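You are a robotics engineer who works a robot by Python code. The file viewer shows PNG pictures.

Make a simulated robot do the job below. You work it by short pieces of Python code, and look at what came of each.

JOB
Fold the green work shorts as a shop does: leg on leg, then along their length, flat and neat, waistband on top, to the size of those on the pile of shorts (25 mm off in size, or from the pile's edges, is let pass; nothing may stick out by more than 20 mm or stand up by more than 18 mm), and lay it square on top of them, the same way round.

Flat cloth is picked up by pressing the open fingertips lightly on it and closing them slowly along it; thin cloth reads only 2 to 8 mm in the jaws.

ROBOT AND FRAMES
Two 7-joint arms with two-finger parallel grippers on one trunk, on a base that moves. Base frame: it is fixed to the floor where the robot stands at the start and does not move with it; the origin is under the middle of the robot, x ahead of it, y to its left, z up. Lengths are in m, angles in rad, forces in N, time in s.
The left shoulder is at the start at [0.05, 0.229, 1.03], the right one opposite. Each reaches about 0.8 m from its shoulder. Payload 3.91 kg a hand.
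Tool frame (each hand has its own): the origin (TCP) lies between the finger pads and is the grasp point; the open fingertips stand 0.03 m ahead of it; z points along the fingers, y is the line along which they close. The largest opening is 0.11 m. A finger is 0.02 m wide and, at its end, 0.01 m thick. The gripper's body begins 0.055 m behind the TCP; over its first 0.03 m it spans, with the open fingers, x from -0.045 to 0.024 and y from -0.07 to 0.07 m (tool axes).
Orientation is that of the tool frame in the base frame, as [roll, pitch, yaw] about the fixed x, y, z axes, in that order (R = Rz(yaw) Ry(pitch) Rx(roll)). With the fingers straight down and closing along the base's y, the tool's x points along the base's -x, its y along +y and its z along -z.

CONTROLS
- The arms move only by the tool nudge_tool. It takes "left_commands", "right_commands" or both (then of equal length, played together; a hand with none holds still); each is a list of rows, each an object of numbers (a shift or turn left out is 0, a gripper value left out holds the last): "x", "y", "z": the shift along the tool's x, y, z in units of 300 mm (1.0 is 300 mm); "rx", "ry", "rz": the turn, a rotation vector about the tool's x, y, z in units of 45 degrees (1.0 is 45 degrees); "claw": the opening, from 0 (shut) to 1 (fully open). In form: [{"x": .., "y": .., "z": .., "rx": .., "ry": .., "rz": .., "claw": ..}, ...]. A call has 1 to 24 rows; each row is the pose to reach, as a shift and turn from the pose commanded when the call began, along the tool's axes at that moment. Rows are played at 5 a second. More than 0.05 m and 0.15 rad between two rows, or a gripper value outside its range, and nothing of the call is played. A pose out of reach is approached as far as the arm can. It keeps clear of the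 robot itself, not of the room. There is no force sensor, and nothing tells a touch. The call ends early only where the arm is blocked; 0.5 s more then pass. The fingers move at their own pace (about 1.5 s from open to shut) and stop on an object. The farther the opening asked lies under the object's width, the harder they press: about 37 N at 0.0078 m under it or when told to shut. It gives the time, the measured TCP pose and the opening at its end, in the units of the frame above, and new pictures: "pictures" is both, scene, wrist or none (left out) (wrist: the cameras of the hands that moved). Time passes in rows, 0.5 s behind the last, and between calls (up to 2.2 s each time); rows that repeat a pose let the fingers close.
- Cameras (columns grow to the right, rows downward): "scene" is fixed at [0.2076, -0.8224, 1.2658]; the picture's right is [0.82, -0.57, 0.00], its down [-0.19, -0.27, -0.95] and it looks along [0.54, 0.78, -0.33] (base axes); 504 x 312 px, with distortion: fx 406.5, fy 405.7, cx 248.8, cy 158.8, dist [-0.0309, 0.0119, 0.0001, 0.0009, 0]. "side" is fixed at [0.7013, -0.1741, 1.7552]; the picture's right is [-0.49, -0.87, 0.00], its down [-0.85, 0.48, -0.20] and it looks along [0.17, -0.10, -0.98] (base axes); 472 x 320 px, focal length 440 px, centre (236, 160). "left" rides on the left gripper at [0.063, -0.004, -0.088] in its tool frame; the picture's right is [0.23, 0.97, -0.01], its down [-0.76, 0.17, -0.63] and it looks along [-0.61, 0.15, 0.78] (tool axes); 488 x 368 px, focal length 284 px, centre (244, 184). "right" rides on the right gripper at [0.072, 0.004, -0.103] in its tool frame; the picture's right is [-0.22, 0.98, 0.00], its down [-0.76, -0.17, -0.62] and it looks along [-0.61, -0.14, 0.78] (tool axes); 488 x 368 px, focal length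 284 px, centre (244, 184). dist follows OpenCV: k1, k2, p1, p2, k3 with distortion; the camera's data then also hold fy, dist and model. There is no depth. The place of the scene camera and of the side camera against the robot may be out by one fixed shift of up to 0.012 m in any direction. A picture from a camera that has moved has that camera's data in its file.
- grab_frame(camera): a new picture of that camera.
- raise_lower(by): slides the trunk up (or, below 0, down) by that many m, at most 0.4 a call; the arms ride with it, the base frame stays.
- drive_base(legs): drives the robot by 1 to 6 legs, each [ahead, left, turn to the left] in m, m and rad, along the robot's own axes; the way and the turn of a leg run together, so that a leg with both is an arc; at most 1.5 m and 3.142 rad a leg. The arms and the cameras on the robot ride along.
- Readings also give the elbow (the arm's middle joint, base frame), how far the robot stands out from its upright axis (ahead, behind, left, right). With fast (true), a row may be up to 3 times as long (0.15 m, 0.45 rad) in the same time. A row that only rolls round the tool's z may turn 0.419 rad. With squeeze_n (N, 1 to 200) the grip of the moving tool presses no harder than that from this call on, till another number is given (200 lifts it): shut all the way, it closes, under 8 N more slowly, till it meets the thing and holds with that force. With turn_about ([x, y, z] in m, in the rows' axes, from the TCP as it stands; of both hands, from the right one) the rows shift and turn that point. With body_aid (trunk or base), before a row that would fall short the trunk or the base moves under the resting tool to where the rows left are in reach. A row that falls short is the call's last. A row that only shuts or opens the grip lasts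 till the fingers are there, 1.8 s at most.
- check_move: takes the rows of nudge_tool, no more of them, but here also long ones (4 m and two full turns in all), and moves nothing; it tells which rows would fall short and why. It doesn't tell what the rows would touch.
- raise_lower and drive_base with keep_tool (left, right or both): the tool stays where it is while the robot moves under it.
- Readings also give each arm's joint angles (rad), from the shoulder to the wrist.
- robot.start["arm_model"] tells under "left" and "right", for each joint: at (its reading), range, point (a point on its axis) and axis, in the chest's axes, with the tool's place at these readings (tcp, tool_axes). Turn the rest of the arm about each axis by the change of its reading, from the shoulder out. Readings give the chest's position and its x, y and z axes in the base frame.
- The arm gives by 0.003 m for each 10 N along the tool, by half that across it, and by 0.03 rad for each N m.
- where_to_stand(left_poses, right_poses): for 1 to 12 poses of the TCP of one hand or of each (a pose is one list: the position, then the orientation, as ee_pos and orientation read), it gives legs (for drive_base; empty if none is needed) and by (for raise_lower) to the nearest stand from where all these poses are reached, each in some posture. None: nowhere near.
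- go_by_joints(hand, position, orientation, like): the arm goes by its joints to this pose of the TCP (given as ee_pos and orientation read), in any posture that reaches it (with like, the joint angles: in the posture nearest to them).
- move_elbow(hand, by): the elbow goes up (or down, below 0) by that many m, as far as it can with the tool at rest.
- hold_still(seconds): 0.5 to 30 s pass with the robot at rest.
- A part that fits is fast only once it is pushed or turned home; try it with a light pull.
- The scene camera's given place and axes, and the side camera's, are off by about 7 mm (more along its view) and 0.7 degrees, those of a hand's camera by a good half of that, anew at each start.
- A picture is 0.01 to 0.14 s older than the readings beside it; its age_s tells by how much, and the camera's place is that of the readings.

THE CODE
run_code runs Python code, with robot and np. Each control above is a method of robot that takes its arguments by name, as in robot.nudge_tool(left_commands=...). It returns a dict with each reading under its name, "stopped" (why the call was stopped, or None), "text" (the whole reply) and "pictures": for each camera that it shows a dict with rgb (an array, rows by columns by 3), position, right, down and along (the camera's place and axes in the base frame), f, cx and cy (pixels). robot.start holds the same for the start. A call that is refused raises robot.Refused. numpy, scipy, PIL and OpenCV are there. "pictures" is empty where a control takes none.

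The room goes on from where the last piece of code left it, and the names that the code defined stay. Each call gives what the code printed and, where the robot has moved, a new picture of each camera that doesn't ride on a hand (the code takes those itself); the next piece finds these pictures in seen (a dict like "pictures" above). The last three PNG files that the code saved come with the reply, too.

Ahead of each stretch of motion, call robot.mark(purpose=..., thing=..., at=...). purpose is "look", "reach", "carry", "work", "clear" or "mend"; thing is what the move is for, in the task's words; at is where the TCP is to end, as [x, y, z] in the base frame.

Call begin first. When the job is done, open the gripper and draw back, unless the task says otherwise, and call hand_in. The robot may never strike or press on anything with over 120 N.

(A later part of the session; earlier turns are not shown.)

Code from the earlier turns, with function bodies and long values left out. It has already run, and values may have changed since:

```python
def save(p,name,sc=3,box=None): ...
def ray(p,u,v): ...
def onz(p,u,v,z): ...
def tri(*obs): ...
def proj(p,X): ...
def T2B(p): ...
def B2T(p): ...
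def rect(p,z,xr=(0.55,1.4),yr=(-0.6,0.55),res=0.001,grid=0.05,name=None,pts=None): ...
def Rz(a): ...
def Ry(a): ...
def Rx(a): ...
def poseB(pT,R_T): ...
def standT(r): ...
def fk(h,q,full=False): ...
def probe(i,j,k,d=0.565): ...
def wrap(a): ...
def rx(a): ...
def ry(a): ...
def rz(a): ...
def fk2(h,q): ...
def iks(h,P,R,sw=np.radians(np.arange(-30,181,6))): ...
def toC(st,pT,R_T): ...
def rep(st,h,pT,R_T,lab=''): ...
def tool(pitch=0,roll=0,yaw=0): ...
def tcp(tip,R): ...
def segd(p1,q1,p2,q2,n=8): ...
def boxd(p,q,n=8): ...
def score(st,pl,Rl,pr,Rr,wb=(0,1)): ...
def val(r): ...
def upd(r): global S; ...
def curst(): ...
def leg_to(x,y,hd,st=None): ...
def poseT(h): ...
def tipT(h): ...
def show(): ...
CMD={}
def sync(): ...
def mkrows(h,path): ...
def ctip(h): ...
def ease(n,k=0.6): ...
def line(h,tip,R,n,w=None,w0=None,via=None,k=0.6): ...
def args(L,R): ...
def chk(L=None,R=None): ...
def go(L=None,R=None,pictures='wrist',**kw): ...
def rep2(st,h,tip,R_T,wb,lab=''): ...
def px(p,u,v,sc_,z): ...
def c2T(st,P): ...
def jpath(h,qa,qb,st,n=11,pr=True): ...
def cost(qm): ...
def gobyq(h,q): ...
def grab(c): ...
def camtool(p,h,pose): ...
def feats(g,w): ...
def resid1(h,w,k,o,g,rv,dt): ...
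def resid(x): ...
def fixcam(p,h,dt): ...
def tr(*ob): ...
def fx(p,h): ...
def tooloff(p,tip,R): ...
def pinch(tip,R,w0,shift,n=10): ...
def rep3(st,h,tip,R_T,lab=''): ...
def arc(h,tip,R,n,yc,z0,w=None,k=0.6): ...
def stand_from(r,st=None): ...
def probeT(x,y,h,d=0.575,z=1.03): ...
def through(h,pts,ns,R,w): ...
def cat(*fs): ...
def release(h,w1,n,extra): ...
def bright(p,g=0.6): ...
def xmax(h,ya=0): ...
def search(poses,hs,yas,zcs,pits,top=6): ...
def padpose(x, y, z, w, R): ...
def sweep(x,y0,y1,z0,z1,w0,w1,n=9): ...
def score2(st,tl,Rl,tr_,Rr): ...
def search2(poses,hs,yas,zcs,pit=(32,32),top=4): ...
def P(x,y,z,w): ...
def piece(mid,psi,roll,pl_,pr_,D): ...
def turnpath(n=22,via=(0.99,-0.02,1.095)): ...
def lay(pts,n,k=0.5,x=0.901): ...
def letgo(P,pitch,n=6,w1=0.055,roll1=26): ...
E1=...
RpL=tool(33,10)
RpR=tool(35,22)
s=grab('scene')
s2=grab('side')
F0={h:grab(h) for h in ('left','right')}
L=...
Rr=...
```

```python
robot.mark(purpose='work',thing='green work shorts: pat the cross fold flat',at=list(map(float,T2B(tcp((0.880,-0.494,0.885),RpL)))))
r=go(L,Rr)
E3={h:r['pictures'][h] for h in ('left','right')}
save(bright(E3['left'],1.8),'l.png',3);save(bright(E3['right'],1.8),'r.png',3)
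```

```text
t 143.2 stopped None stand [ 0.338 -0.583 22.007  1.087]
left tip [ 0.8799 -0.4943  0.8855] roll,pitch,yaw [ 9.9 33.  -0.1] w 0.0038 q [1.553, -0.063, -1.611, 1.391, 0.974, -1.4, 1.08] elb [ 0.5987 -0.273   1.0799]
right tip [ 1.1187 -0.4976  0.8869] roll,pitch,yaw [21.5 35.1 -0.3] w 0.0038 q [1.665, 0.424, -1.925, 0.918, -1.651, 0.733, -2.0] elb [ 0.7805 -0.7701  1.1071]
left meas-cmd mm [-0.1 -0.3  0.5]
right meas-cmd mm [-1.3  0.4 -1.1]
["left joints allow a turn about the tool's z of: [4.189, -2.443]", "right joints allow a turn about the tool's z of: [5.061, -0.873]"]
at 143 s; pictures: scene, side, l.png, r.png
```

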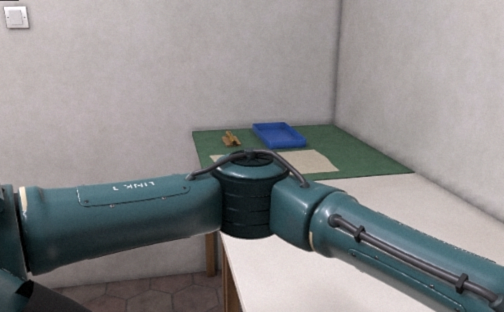

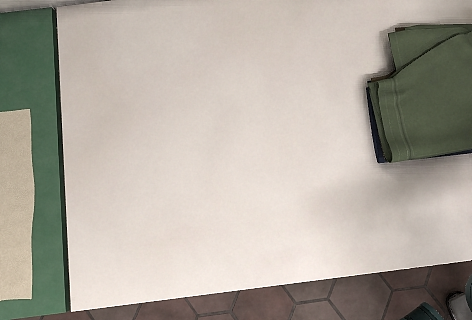

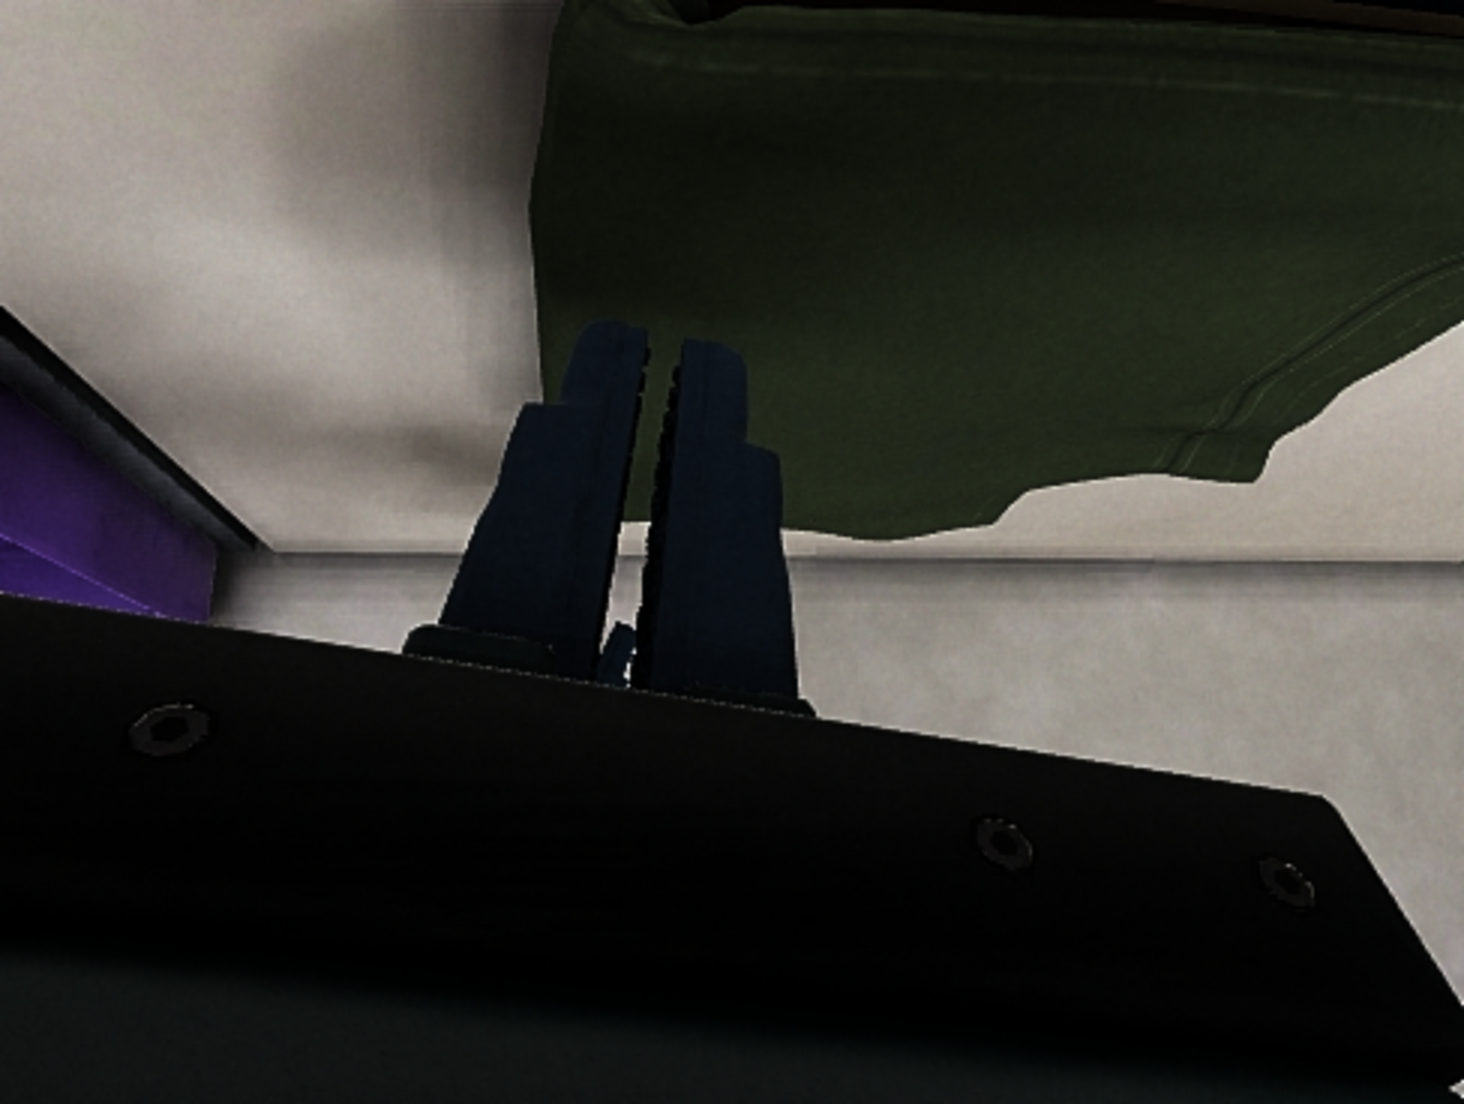

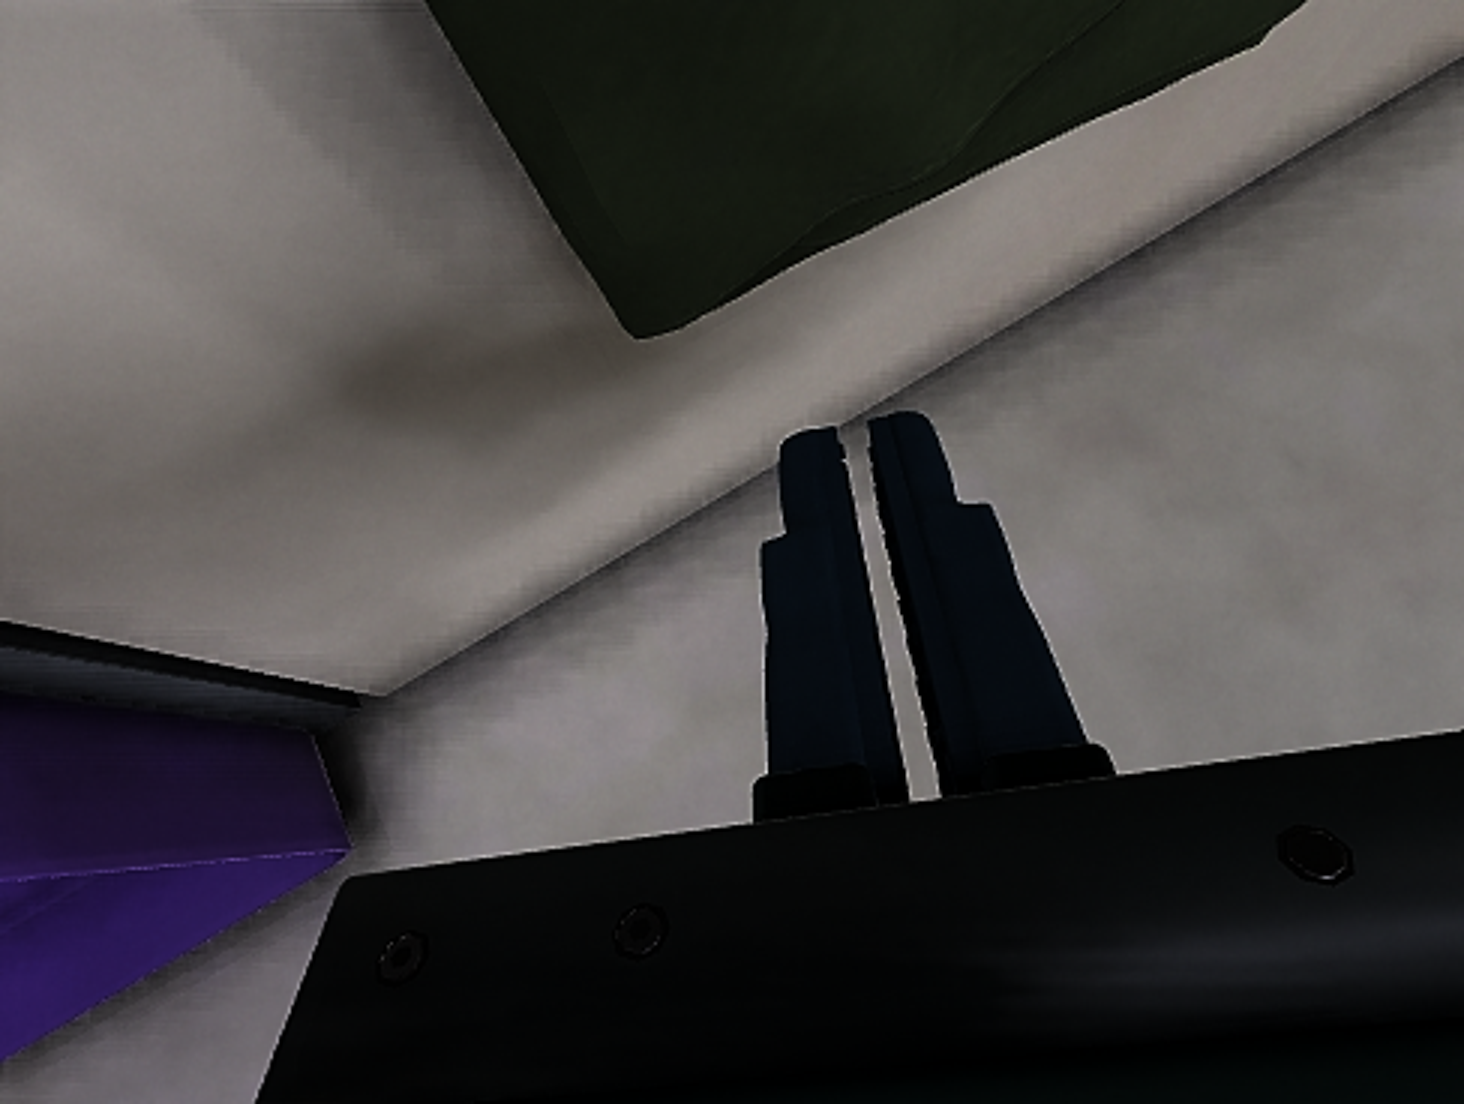

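```python
S3=grab('side')
save(bright(S3,1.6),'side.png',8,box=(352,10,472,175))
Fl,El=fx(F0['left'],'left'),fx(E3['left'],'left')
Fr,Er=fx(F0['right'],'right'),fx(E3['right'],'right')
print('waist far corner', tr((Fl,1313,620,3),(El,1255,482,3)))
print('waist far corner w side', tr((Fl,1313,620,3),(El,1255,482,3),(S3,1137,250,3)))
print('far bump', tr((Fl,900,650,3),(El,885,541,3)))
print('crease far end', tr((Fr,740,540,3),(Er,640,338,3)))
for z in (0.81,0.82,0.83,0.84,0.85): print(z,px(Er,640,338,3,z),px(El,885,541,3,z),px(El,1255,482,3,z),px(S3,1137,250,3,z))
print(type(E1),list(E1.keys()) if isinstance(E1,dict) else len(E1))
save(bright(E1['left'],1.8),'l.png',3);save(bright(E1['right'],1.8),'r.png',3)
```

```text
waist far corner (array([ 1.0221, -0.2382,  0.8367]), [0.0018, 0.0018])
waist far corner w side (array([ 1.0228, -0.2422,  0.839 ]), [0.0056, 0.002, 0.0075])
far bump (array([ 1.1502, -0.3459,  0.822 ]), [0.0004, 0.0004])
crease far end (array([ 1.1389, -0.5187,  0.8255]), [0.0005, 0.0005])
0.81 [ 1.1616 -0.5189  0.81  ] [ 1.1863 -0.3305  0.81  ] [ 1.0863 -0.1764  0.81  ] [ 1.0392 -0.2589  0.81  ]
0.82 [ 1.1468 -0.5191  0.82  ] [ 1.156  -0.3431  0.82  ] [ 1.0629 -0.1998  0.82  ] [ 1.0358 -0.255   0.82  ]
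0.83 [ 1.1321 -0.5193  0.83  ] [ 1.1256 -0.3556  0.83  ] [ 1.0396 -0.2232  0.83  ] [ 1.0323 -0.2512  0.83  ]
0.84 [ 1.1173 -0.5195  0.84  ] [ 1.0953 -0.3682  0.84  ] [ 1.0163 -0.2466  0.84  ] [ 1.0289 -0.2473  0.84  ]
0.85 [ 1.1026 -0.5197  0.85  ] [ 1.0649 -0.3807  0.85  ] [ 0.993  -0.2699  0.85  ] [ 1.0255 -0.2434  0.85  ]
<class 'dict'> ['right', 'left']
at 143 s; pictures: side.png, l.png, r.png
```

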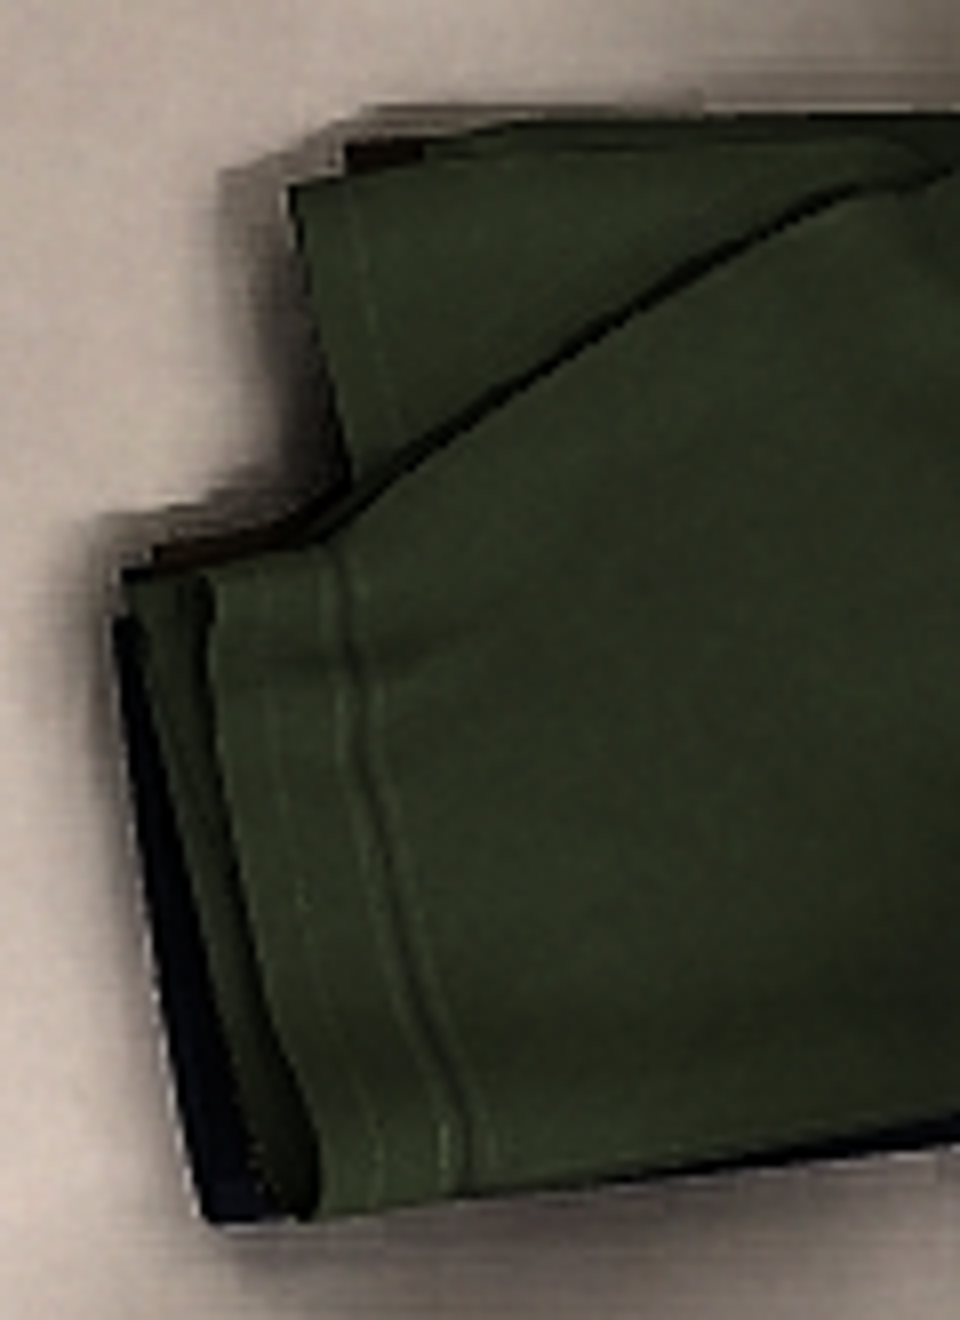

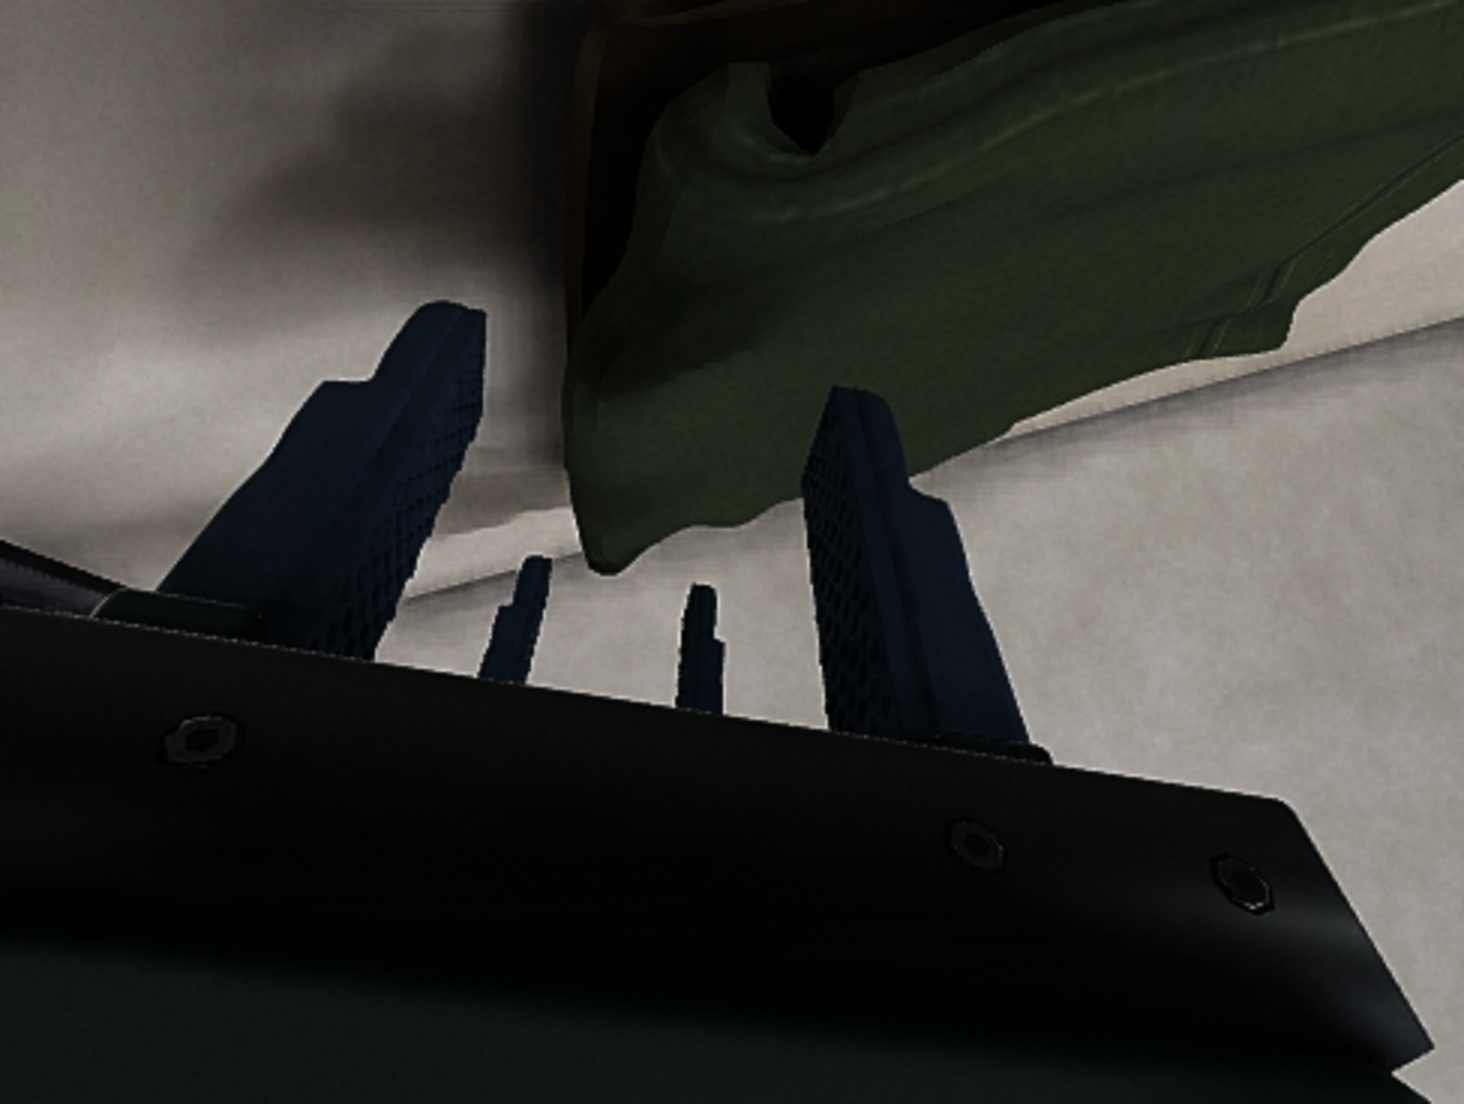

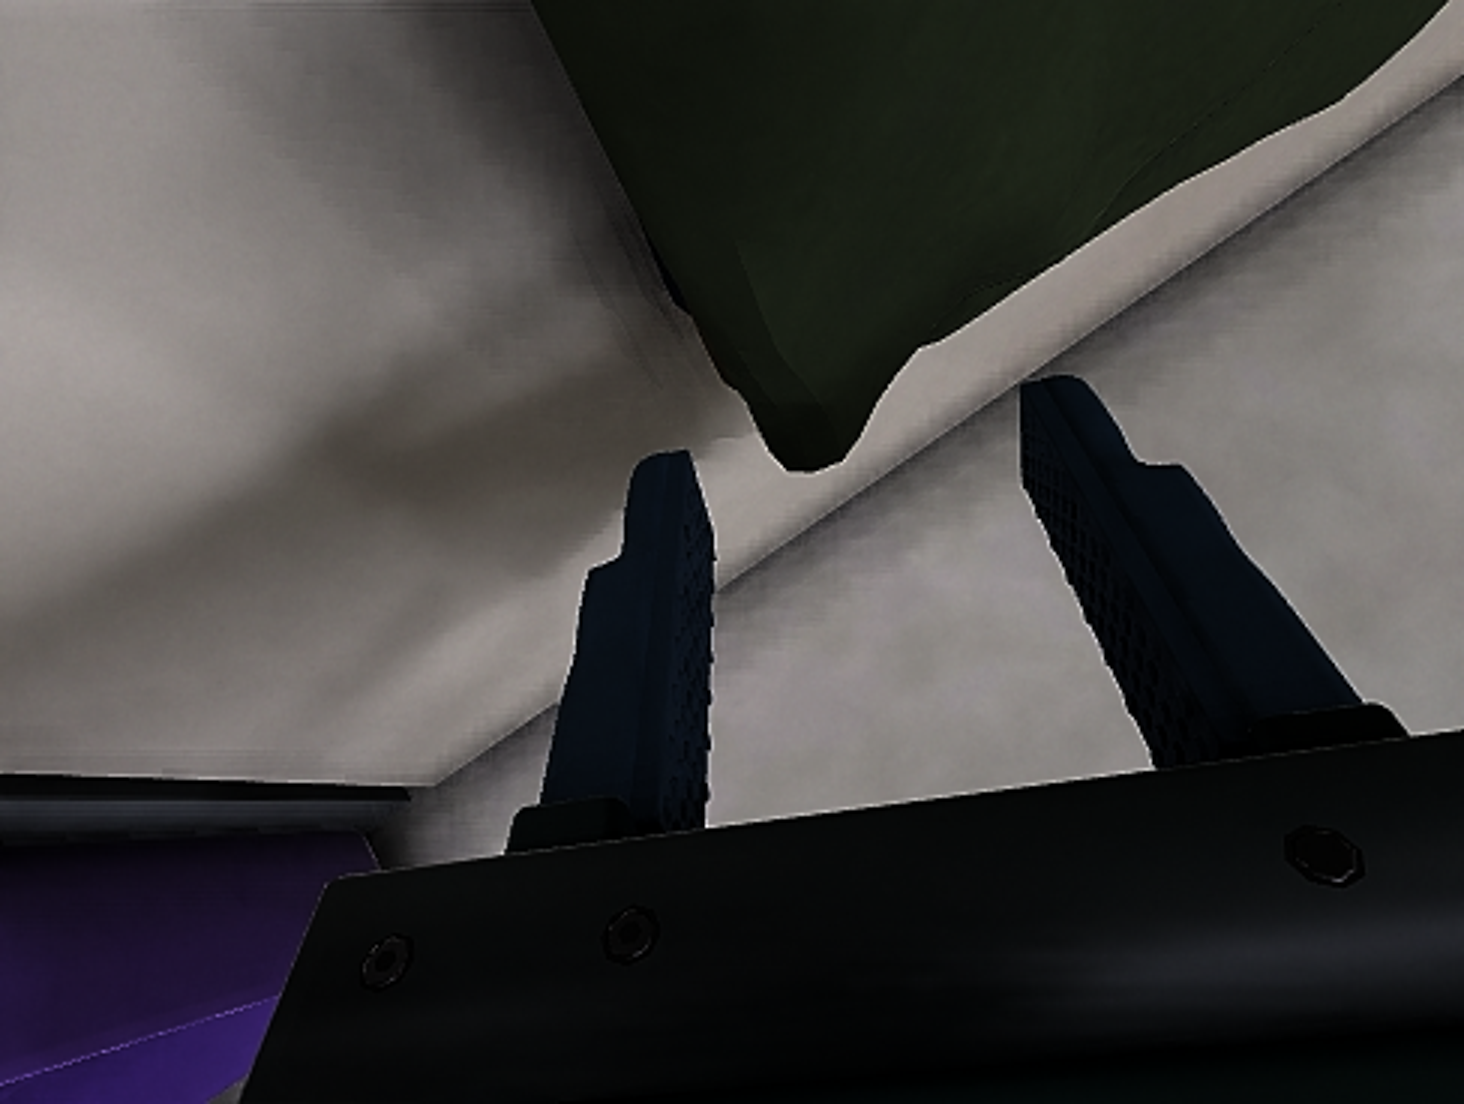

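```python
CAMT={'left':(np.array([0.063,-0.004,-0.088]),np.array([[0.23,0.97,-0.01],[-0.76,0.17,-0.63],[-0.61,0.15,0.78]])),
      'right':(np.array([0.072,0.004,-0.103]),np.array([[-0.22,0.98,0.0],[-0.76,-0.17,-0.62],[-0.61,-0.14,0.78]]))}
def predcam(h,tip,R,pts):
    c=tcp(tip,R)+R@CAMT[h][0];A=CAMT[h][1]@R.T
    q=(np.array(pts)-c)@A.T
    return c,np.round(np.c_[244+284*q[:,0]/q[:,2],184+284*q[:,1]/q[:,2]]*3)
pts=[(0.86,-0.515,0.825),(1.15,-0.515,0.825),(1.16,-0.30,0.82),(1.025,-0.24,0.838),(0.86,-0.245,0.83)]
print('bin',px(El,0,310,3,0.78),px(El,260,548,3,0.78),px(Er,0,622,3,0.78))
for tip,R in [((0.86,-0.60,0.88),tool(25,10,30)),((0.84,-0.60,0.88),tool(25,10,-30)),((0.84,-0.58,0.88),tool(25,10,0))]:
    print(predcam('right',tip,R,pts))
for tip,R in [((0.875,-0.265,0.865),tool(30,0,0)),((0.86,-0.27,0.865),tool(25,0,0))]:
    print(predcam('left',tip,R,pts))
st=curst();print(st)
for p in (25,30,35,40):
    print(p,rep3(st,'left',(1.015,-0.26,0.822),tool(p,0,0)),rep3(st,'left',(0.875,-0.265,0.822),tool(p,0,0)))
```

```text
bin [ 1.0433 -0.6941  0.78  ] [ 1.3078 -0.6943  0.78  ] [ 1.1637 -0.7119  0.78  ]
(array([ 0.7455, -0.6483,  0.9663]), array([[1137.,  242.],
       [ 757.,  646.],
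       [1094.,  661.],
       [1394.,  617.],
       [1883.,  406.]]))
(array([ 0.7291, -0.5776,  0.9804]), array([[ 1034.,   -42.],
       [ 1262.,   459.],
       [ 1758.,    64.],
       [ 2302.,  -544.],
       [ 3517., -2764.]]))
(array([ 0.7185, -0.5917,  0.9694]), array([[1019.,  163.],
       [ 964.,  625.],
       [1360.,  493.],
       [1720.,  298.],
       [2348., -294.]]))
(array([ 0.7614, -0.269 ,  0.9357]), array([[-1492.,  -443.],
       [    9.,   526.],
       [  523.,   603.],
       [  686.,   567.],
       [  824.,   169.]]))
(array([ 0.753 , -0.274 ,  0.9453]), array([[-1134.,  -230.],
       [   20.,   597.],
       [  523.,   667.],
       [  687.,   624.],
       [  820.,   253.]]))
(np.float64(0.3379989514144596), np.float64(-0.5825607254550599), np.float64(22.007372757845342), np.float64(1.0867))
 l d=0.634 NONE
 l d=0.495 sw -22..142 best 90 m0.87 q[ 1.5  0.5 -1.6  1.4  1.2 -1.1  0.6]
25 None None
 l d=0.618 NONE
 l d=0.480 sw -22..142 best 90 m0.92 q[ 1.4  0.5 -1.6  1.5  1.1 -1.   0.7]
30 None None
 l d=0.603 sw -29..146 best 90 m0.40 q[ 1.4 -0.  -1.6  0.5  1.5 -0.8  0.1]
 l d=0.466 sw -22..142 best 86 m0.96 q[ 1.4  0.6 -1.5  1.5  1.  -1.   0.7]
35 None None
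 l d=0.590 sw -29..146 best 86 m0.50 q[ 1.4  0.1 -1.5  0.7  1.3 -0.8  0.3]
 l d=0.454 sw -22..142 best 86 m1.00 q[ 1.3  0.6 -1.5  1.6  0.9 -0.9  0.8]
40 None None
at 143 s; pictures: none, as the robot has not moved
```

```python
RwL=tool(33,0,0);RbR=tool(25,10,30)
L=cat(lambda:('left',line('left',(0.872,-0.268,0.870),RwL,10,via=(0.875,-0.37,0.90))))
Rr=cat(lambda:('right',line('right',(0.86,-0.60,0.885),RbR,10,w=0.08,w0=0.004,via=(1.0,-0.55,0.92))))
c=chk(L,Rr)
if 'every row is in reach' in c['text']:
    robot.mark(purpose='reach',thing='waistband of the green work shorts',at=list(map(float,T2B(tcp((0.872,-0.268,0.870),RwL)))))
    r=go(L,Rr)
    E4={h:r['pictures'][h] for h in ('left','right')}
    save(bright(E4['left'],1.0/1.5),'l.png',3);save(bright(E4['right'],1/1.5),'r.png',3)
```

```text
every row is in reach
t 145.6 stopped None stand [ 0.338 -0.583 22.007  1.087]
left tip [ 0.8719 -0.268   0.8694] roll,pitch,yaw [-0.1 33.   0.1] w 0.0038 q [1.47, 0.562, -1.531, 1.557, 1.127, -1.093, 0.703] elb [ 0.4945 -0.1125  1.06  ]
right tip [ 0.8589 -0.5989  0.8847] roll,pitch,yaw [10.2 24.9 29.9] w 0.0801 q [2.053, 0.888, -2.157, 2.138, -1.902, 1.096, -1.911] elb [ 0.7323 -0.9178  1.174 ]
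left meas-cmd mm [-0.1 -0.  -0.6]
right meas-cmd mm [-1.1  1.1 -0.3]
["left joints allow a turn about the tool's z of: [3.84, -3.316]", "right joints allow a turn about the tool's z of: [5.061, -1.222]"]
at 146 s; pictures: scene, side, l.png, r.png
```

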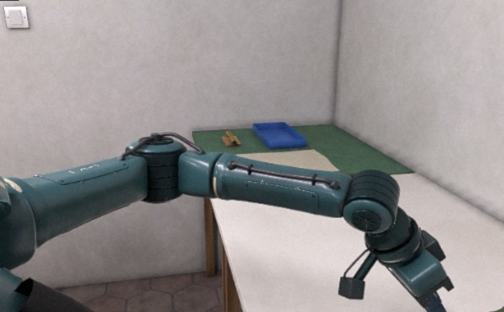

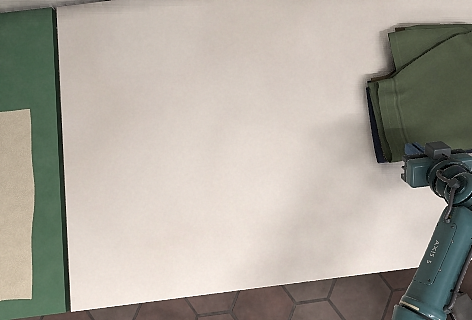

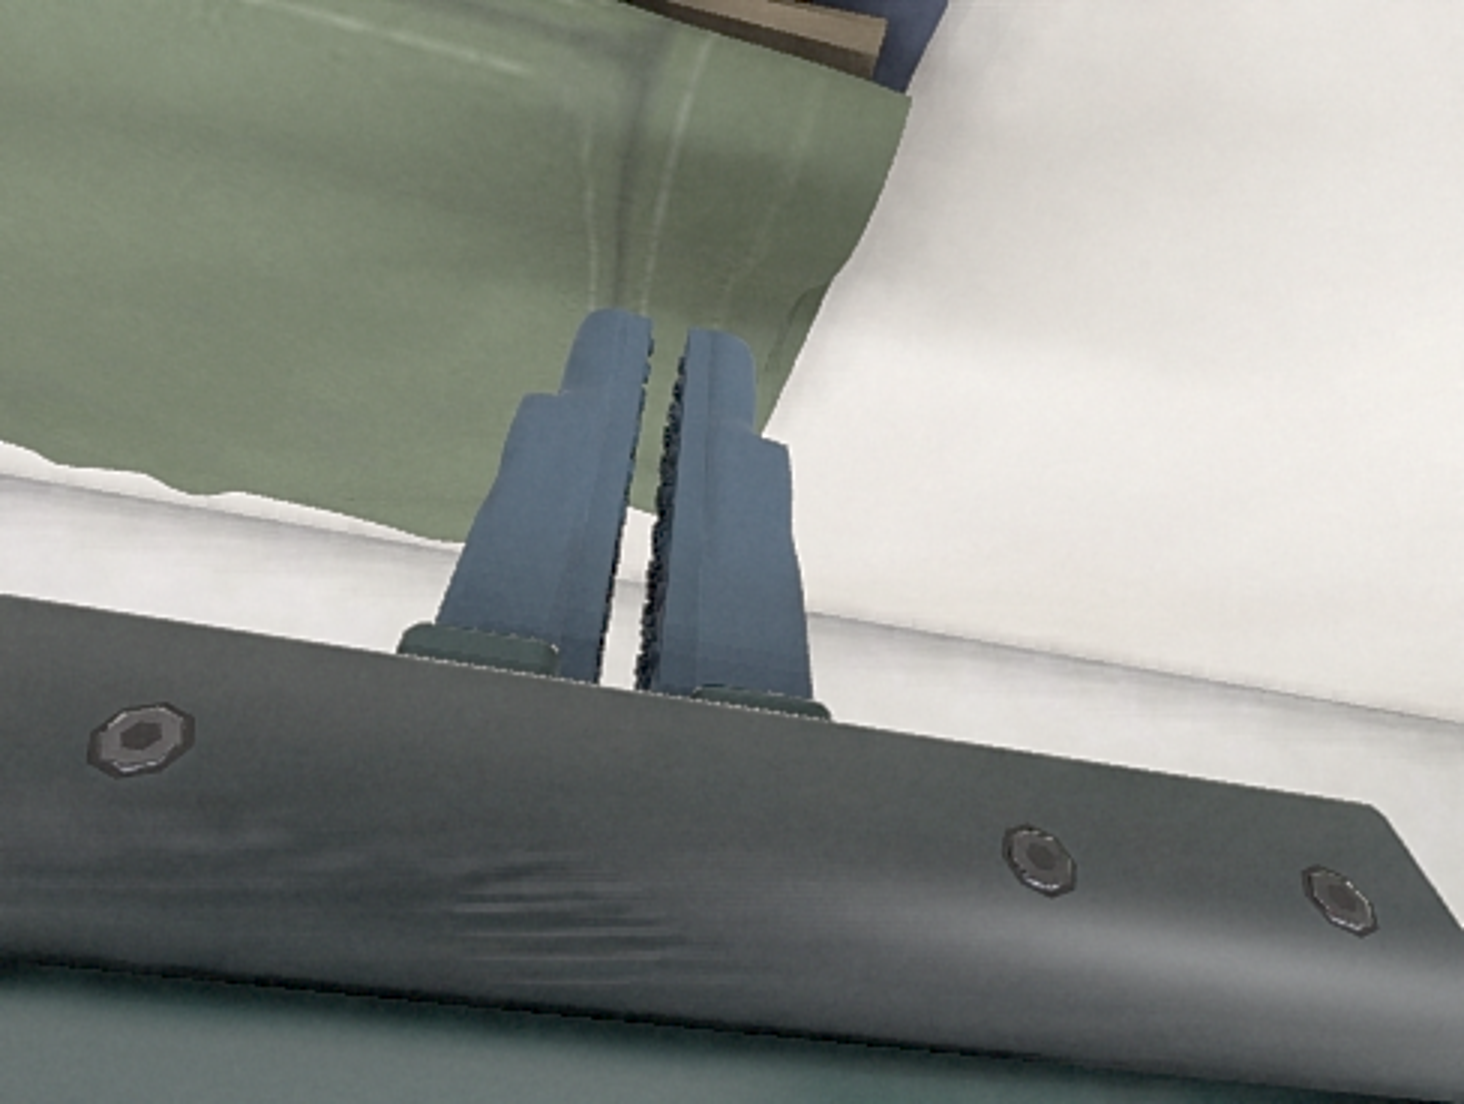

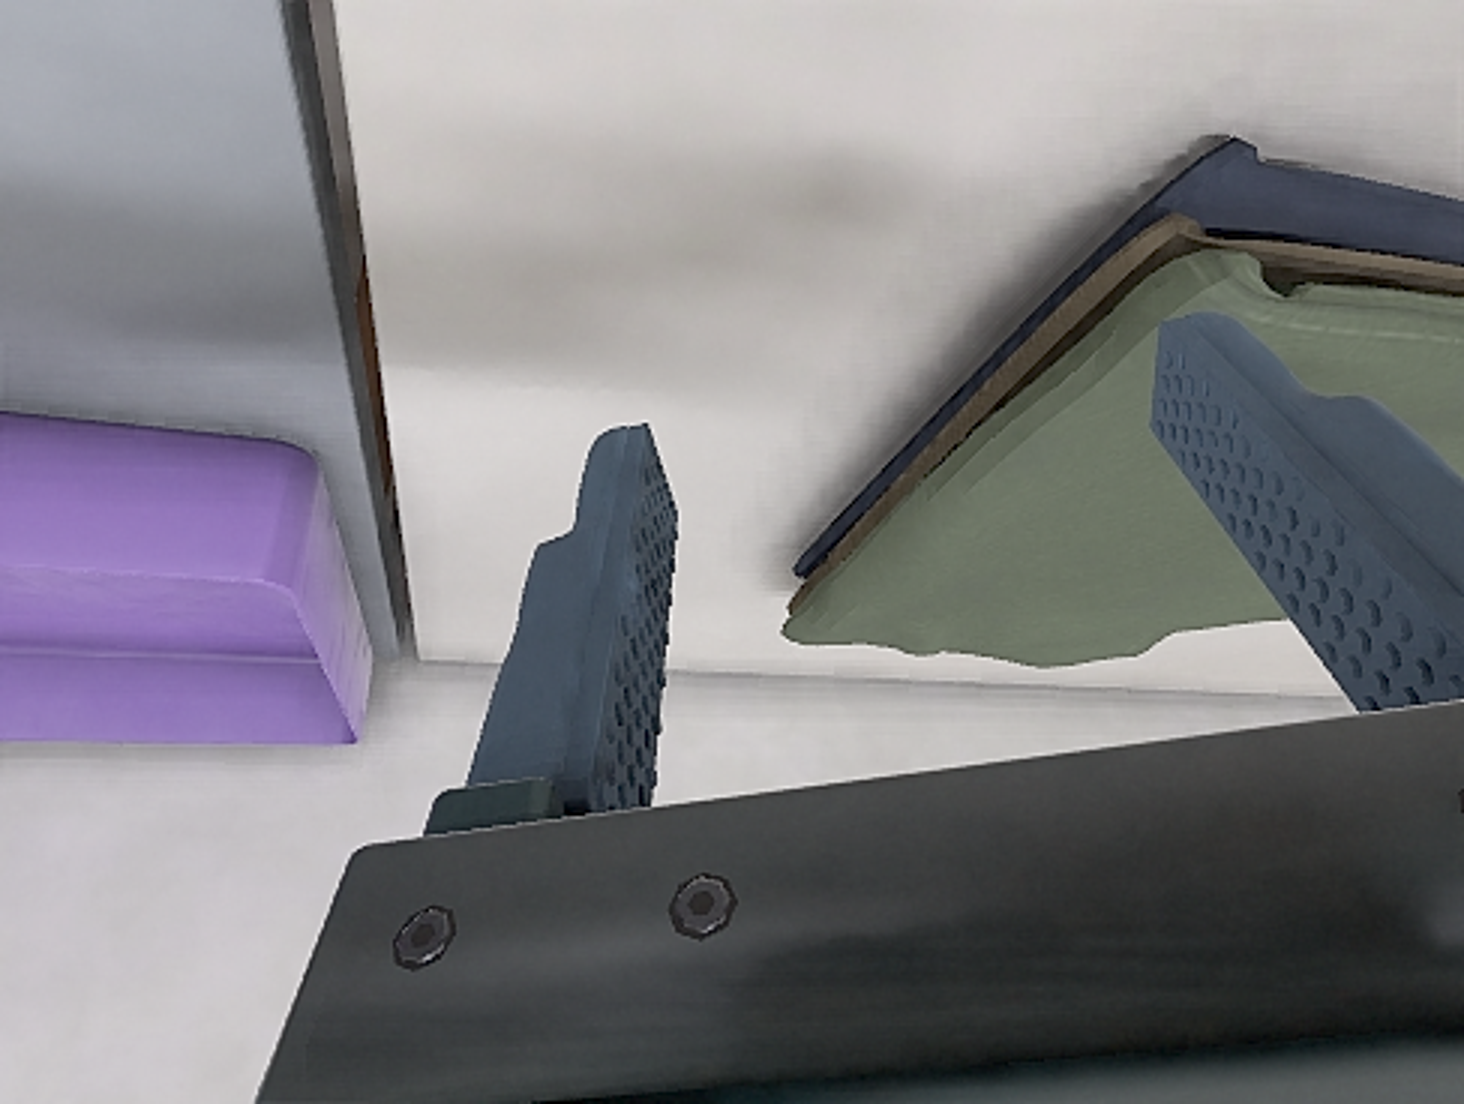

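```python
El4=fx(E4['left'],'left');Er4=fx(E4['right'],'right')
def curve(pa,A,ka,pb,Bp,kb,zs=np.arange(0.80,0.87,0.0005)):
    Bp=(np.array(Bp,float)+.5)/kb-.5
    Bd=np.concatenate([np.linspace(Bp[i],Bp[i+1],40) for i in range(len(Bp)-1)])
    for u,v in A:
        P=np.array([px(pa,u,v,ka,z) for z in zs]);uv=proj(pb,T2B(P))
        d=np.linalg.norm(uv[:,None]-Bd[None],axis=2).min(1);i=d.argmin();print((u,v),P[i].round(4),d[i].round(2))
off=np.array([352,10])*8
edge=np.array([(320,1215),(320,1140),(265,1020),(235,900),(213,700),(213,600),(207,578)])+off
seam=np.array([(468,1195),(468,1120),(420,1010),(385,860),(360,700),(340,545)])+off
print('edge');curve(El4,[(910,97),(900,140),(885,190),(860,235),(835,275),(800,305),(770,360)],3,S3,edge,8)
print('seam');curve(El4,[(665,30),(645,80),(632,150),(624,220),(618,300)],3,S3,seam,8)
print('brown corner',[px(El4,885,18,3,z) for z in (0.80,0.805,0.81)],[px(El4,872,75,3,z) for z in (0.805,0.81,0.815)])
print('green corner',[px(El4,910,97,3,z) for z in (0.81,0.82,0.83,0.84)])
print('crease near corner',tr((Fl,695,288,3),(Er4,1283,297,3)),tr((Fl,635,218,3),(Er4,1225,250,3)))
print('crease far',tr((Er,640,338,3),(Er4,785,635,3)))
print('bump',tr((El,885,541,3),(Er4,1045,667,3),(El4,440,542,3)))
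```

```text
edge
(910, 97) [ 0.8466 -0.2388  0.8265] 5.16
(900, 140) [ 0.8487 -0.2391  0.833 ] 3.33
(885, 190) [ 0.8509 -0.2402  0.841 ] 0.98
(860, 235) [ 0.8575 -0.2415  0.8445] 0.07
(835, 275) [ 0.8664 -0.2427  0.846 ] 0.05
(800, 305) [ 0.8897 -0.2432  0.8365] 0.04
(770, 360) [ 0.9259 -0.2415  0.8275] 0.04
seam
(665, 30) [ 0.8488 -0.2769  0.824 ] 6.1
(645, 80) [ 0.8505 -0.2785  0.8325] 3.5
(632, 150) [ 0.8517 -0.2783  0.8445] 0.93
(624, 220) [ 0.8564 -0.2777  0.853 ] 0.11
(618, 300) [ 0.8655 -0.2767  0.8605] 0.07
brown corner [array([ 0.8559, -0.2411,  0.8   ]), array([ 0.8521, -0.2423,  0.805 ]), array([ 0.8482, -0.2434,  0.81  ])] [array([ 0.8631, -0.2405,  0.805 ]), array([ 0.8588, -0.2417,  0.81  ]), array([ 0.8545, -0.2429,  0.815 ])]
green corner [array([ 0.861 , -0.2338,  0.81  ]), array([ 0.8523, -0.2368,  0.82  ]), array([ 0.8436, -0.2398,  0.83  ]), array([ 0.8349, -0.2428,  0.84  ])]
crease near corner (array([ 0.8622, -0.491 ,  0.8275]), [0.0047, 0.0047]) (array([ 0.8655, -0.4992,  0.8129]), [0.0037, 0.0037])
crease far (array([ 1.1437, -0.5185,  0.8211]), [0.0011, 0.0011])
bump (array([ 1.1594, -0.3475,  0.8213]), [0.0056, 0.0058, 0.0029])
at 146 s; pictures: none, as the robot has not moved
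```

```python
L=cat(lambda:('left',line('left',(0.874,-0.264,0.826),RwL,6)))
robot.mark(purpose='work',thing='green work shorts: pat the waistband flat',at=list(map(float,T2B(tcp((0.874,-0.264,0.826),RwL)))))
r=go(L,None)
E5={'left':r['pictures']['left']}
save(bright(E5['left'],1.0/1.5),'l.png',3)
```

```text
t 147.3 stopped None stand [ 0.338 -0.583 22.007  1.087]
left tip [ 0.8743 -0.2642  0.8258] roll,pitch,yaw [ 0.1 33.   0.1] w 0.0038 q [1.414, 0.552, -1.583, 1.517, 1.073, -1.005, 0.714] elb [ 0.4956 -0.1155  1.0429]
right tip [ 0.8592 -0.5987  0.8848] roll,pitch,yaw [10.1 24.8 29.8] w 0.0801 q [2.053, 0.887, -2.157, 2.135, -1.897, 1.098, -1.915] elb [ 0.7323 -0.9178  1.174 ]
left meas-cmd mm [ 0.3 -0.2 -0.2]
right meas-cmd mm [-0.8  1.3 -0.2]
["left joints allow a turn about the tool's z of: [3.84, -3.316]"]
at 147 s; pictures: scene, side, l.png
```

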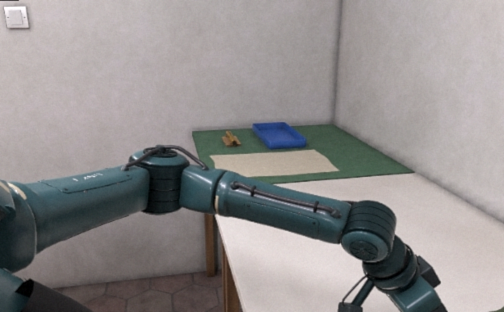

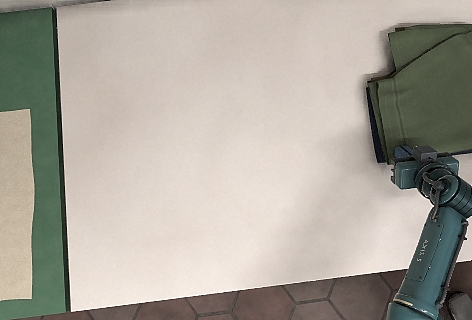

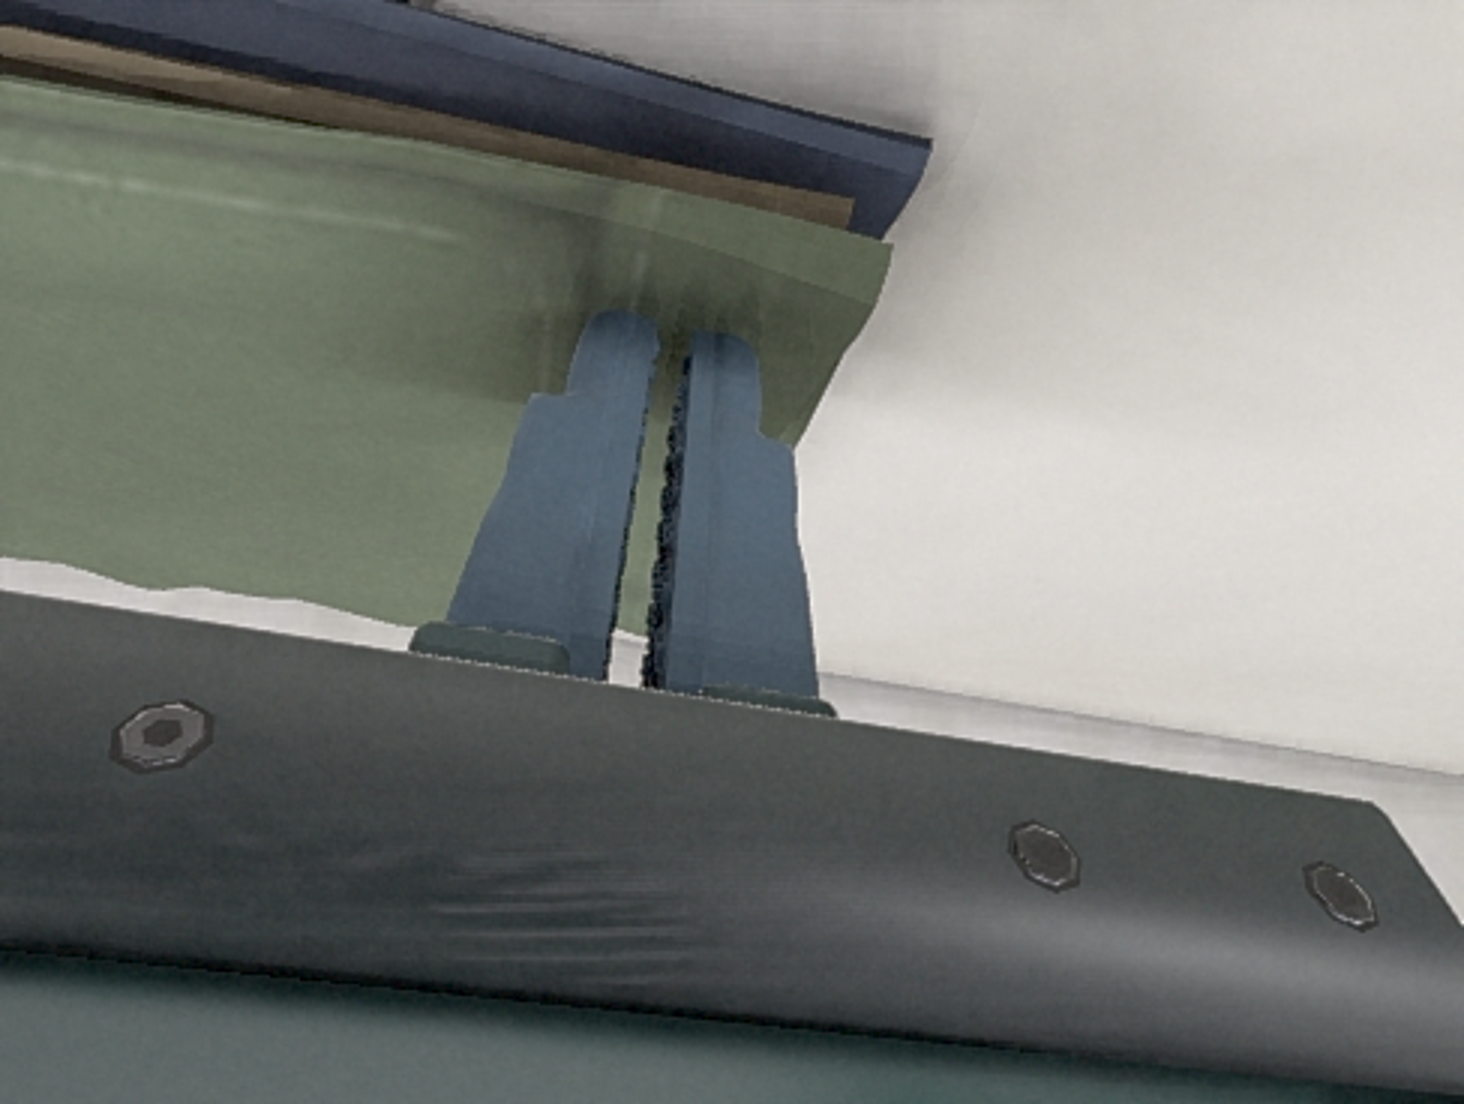

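```python
El5=fx(E5['left'],'left')
print('brown corner',tr((El4,885,18,3),(El5,855,198,3)))
print('green corner',tr((El4,910,97,3),(El5,892,244,3)))
print('seam end',tr((El4,530,72,3),(El5,465,238,3)))
print('far bump',tr((El4,200,494,3),(El5,160,589,3)))
print('blue',px(El5,932,140,3,0.78))
print('top pts',[px(El5,875,305,3,z) for z in (0.82,0.825,0.83)])
print('prev loop', [px(El4,835,275,3,z) for z in (0.825,0.83,0.835,0.84)])
save(bright(E4['left'],1/1.5),'l.png',6,box=(150,0,330,150))
S5=grab('side');save(bright(S5,1/1.5),'side.png',8,box=(352,10,472,175))
```

```text
brown corner (array([ 0.8619, -0.2392,  0.7921]), [0.0002, 0.0002])
green corner (array([ 0.8945, -0.2217,  0.7715]), [0.0006, 0.0006])
seam end (array([ 0.8916, -0.3039,  0.7953]), [0.0, 0.0])
far bump (array([ 1.1318, -0.4453,  0.8245]), [0.0006, 0.0006])
blue [ 0.8582 -0.2277  0.78  ]
top pts [array([ 0.8507, -0.2376,  0.82  ]), array([ 0.844 , -0.2397,  0.825 ]), array([ 0.8373, -0.2418,  0.83  ])]
prev loop [array([ 0.8932, -0.2359,  0.825 ]), array([ 0.8869, -0.2375,  0.83  ]), array([ 0.8805, -0.2391,  0.835 ]), array([ 0.8741, -0.2407,  0.84  ])]
at 147 s; pictures: l.png, side.png
```

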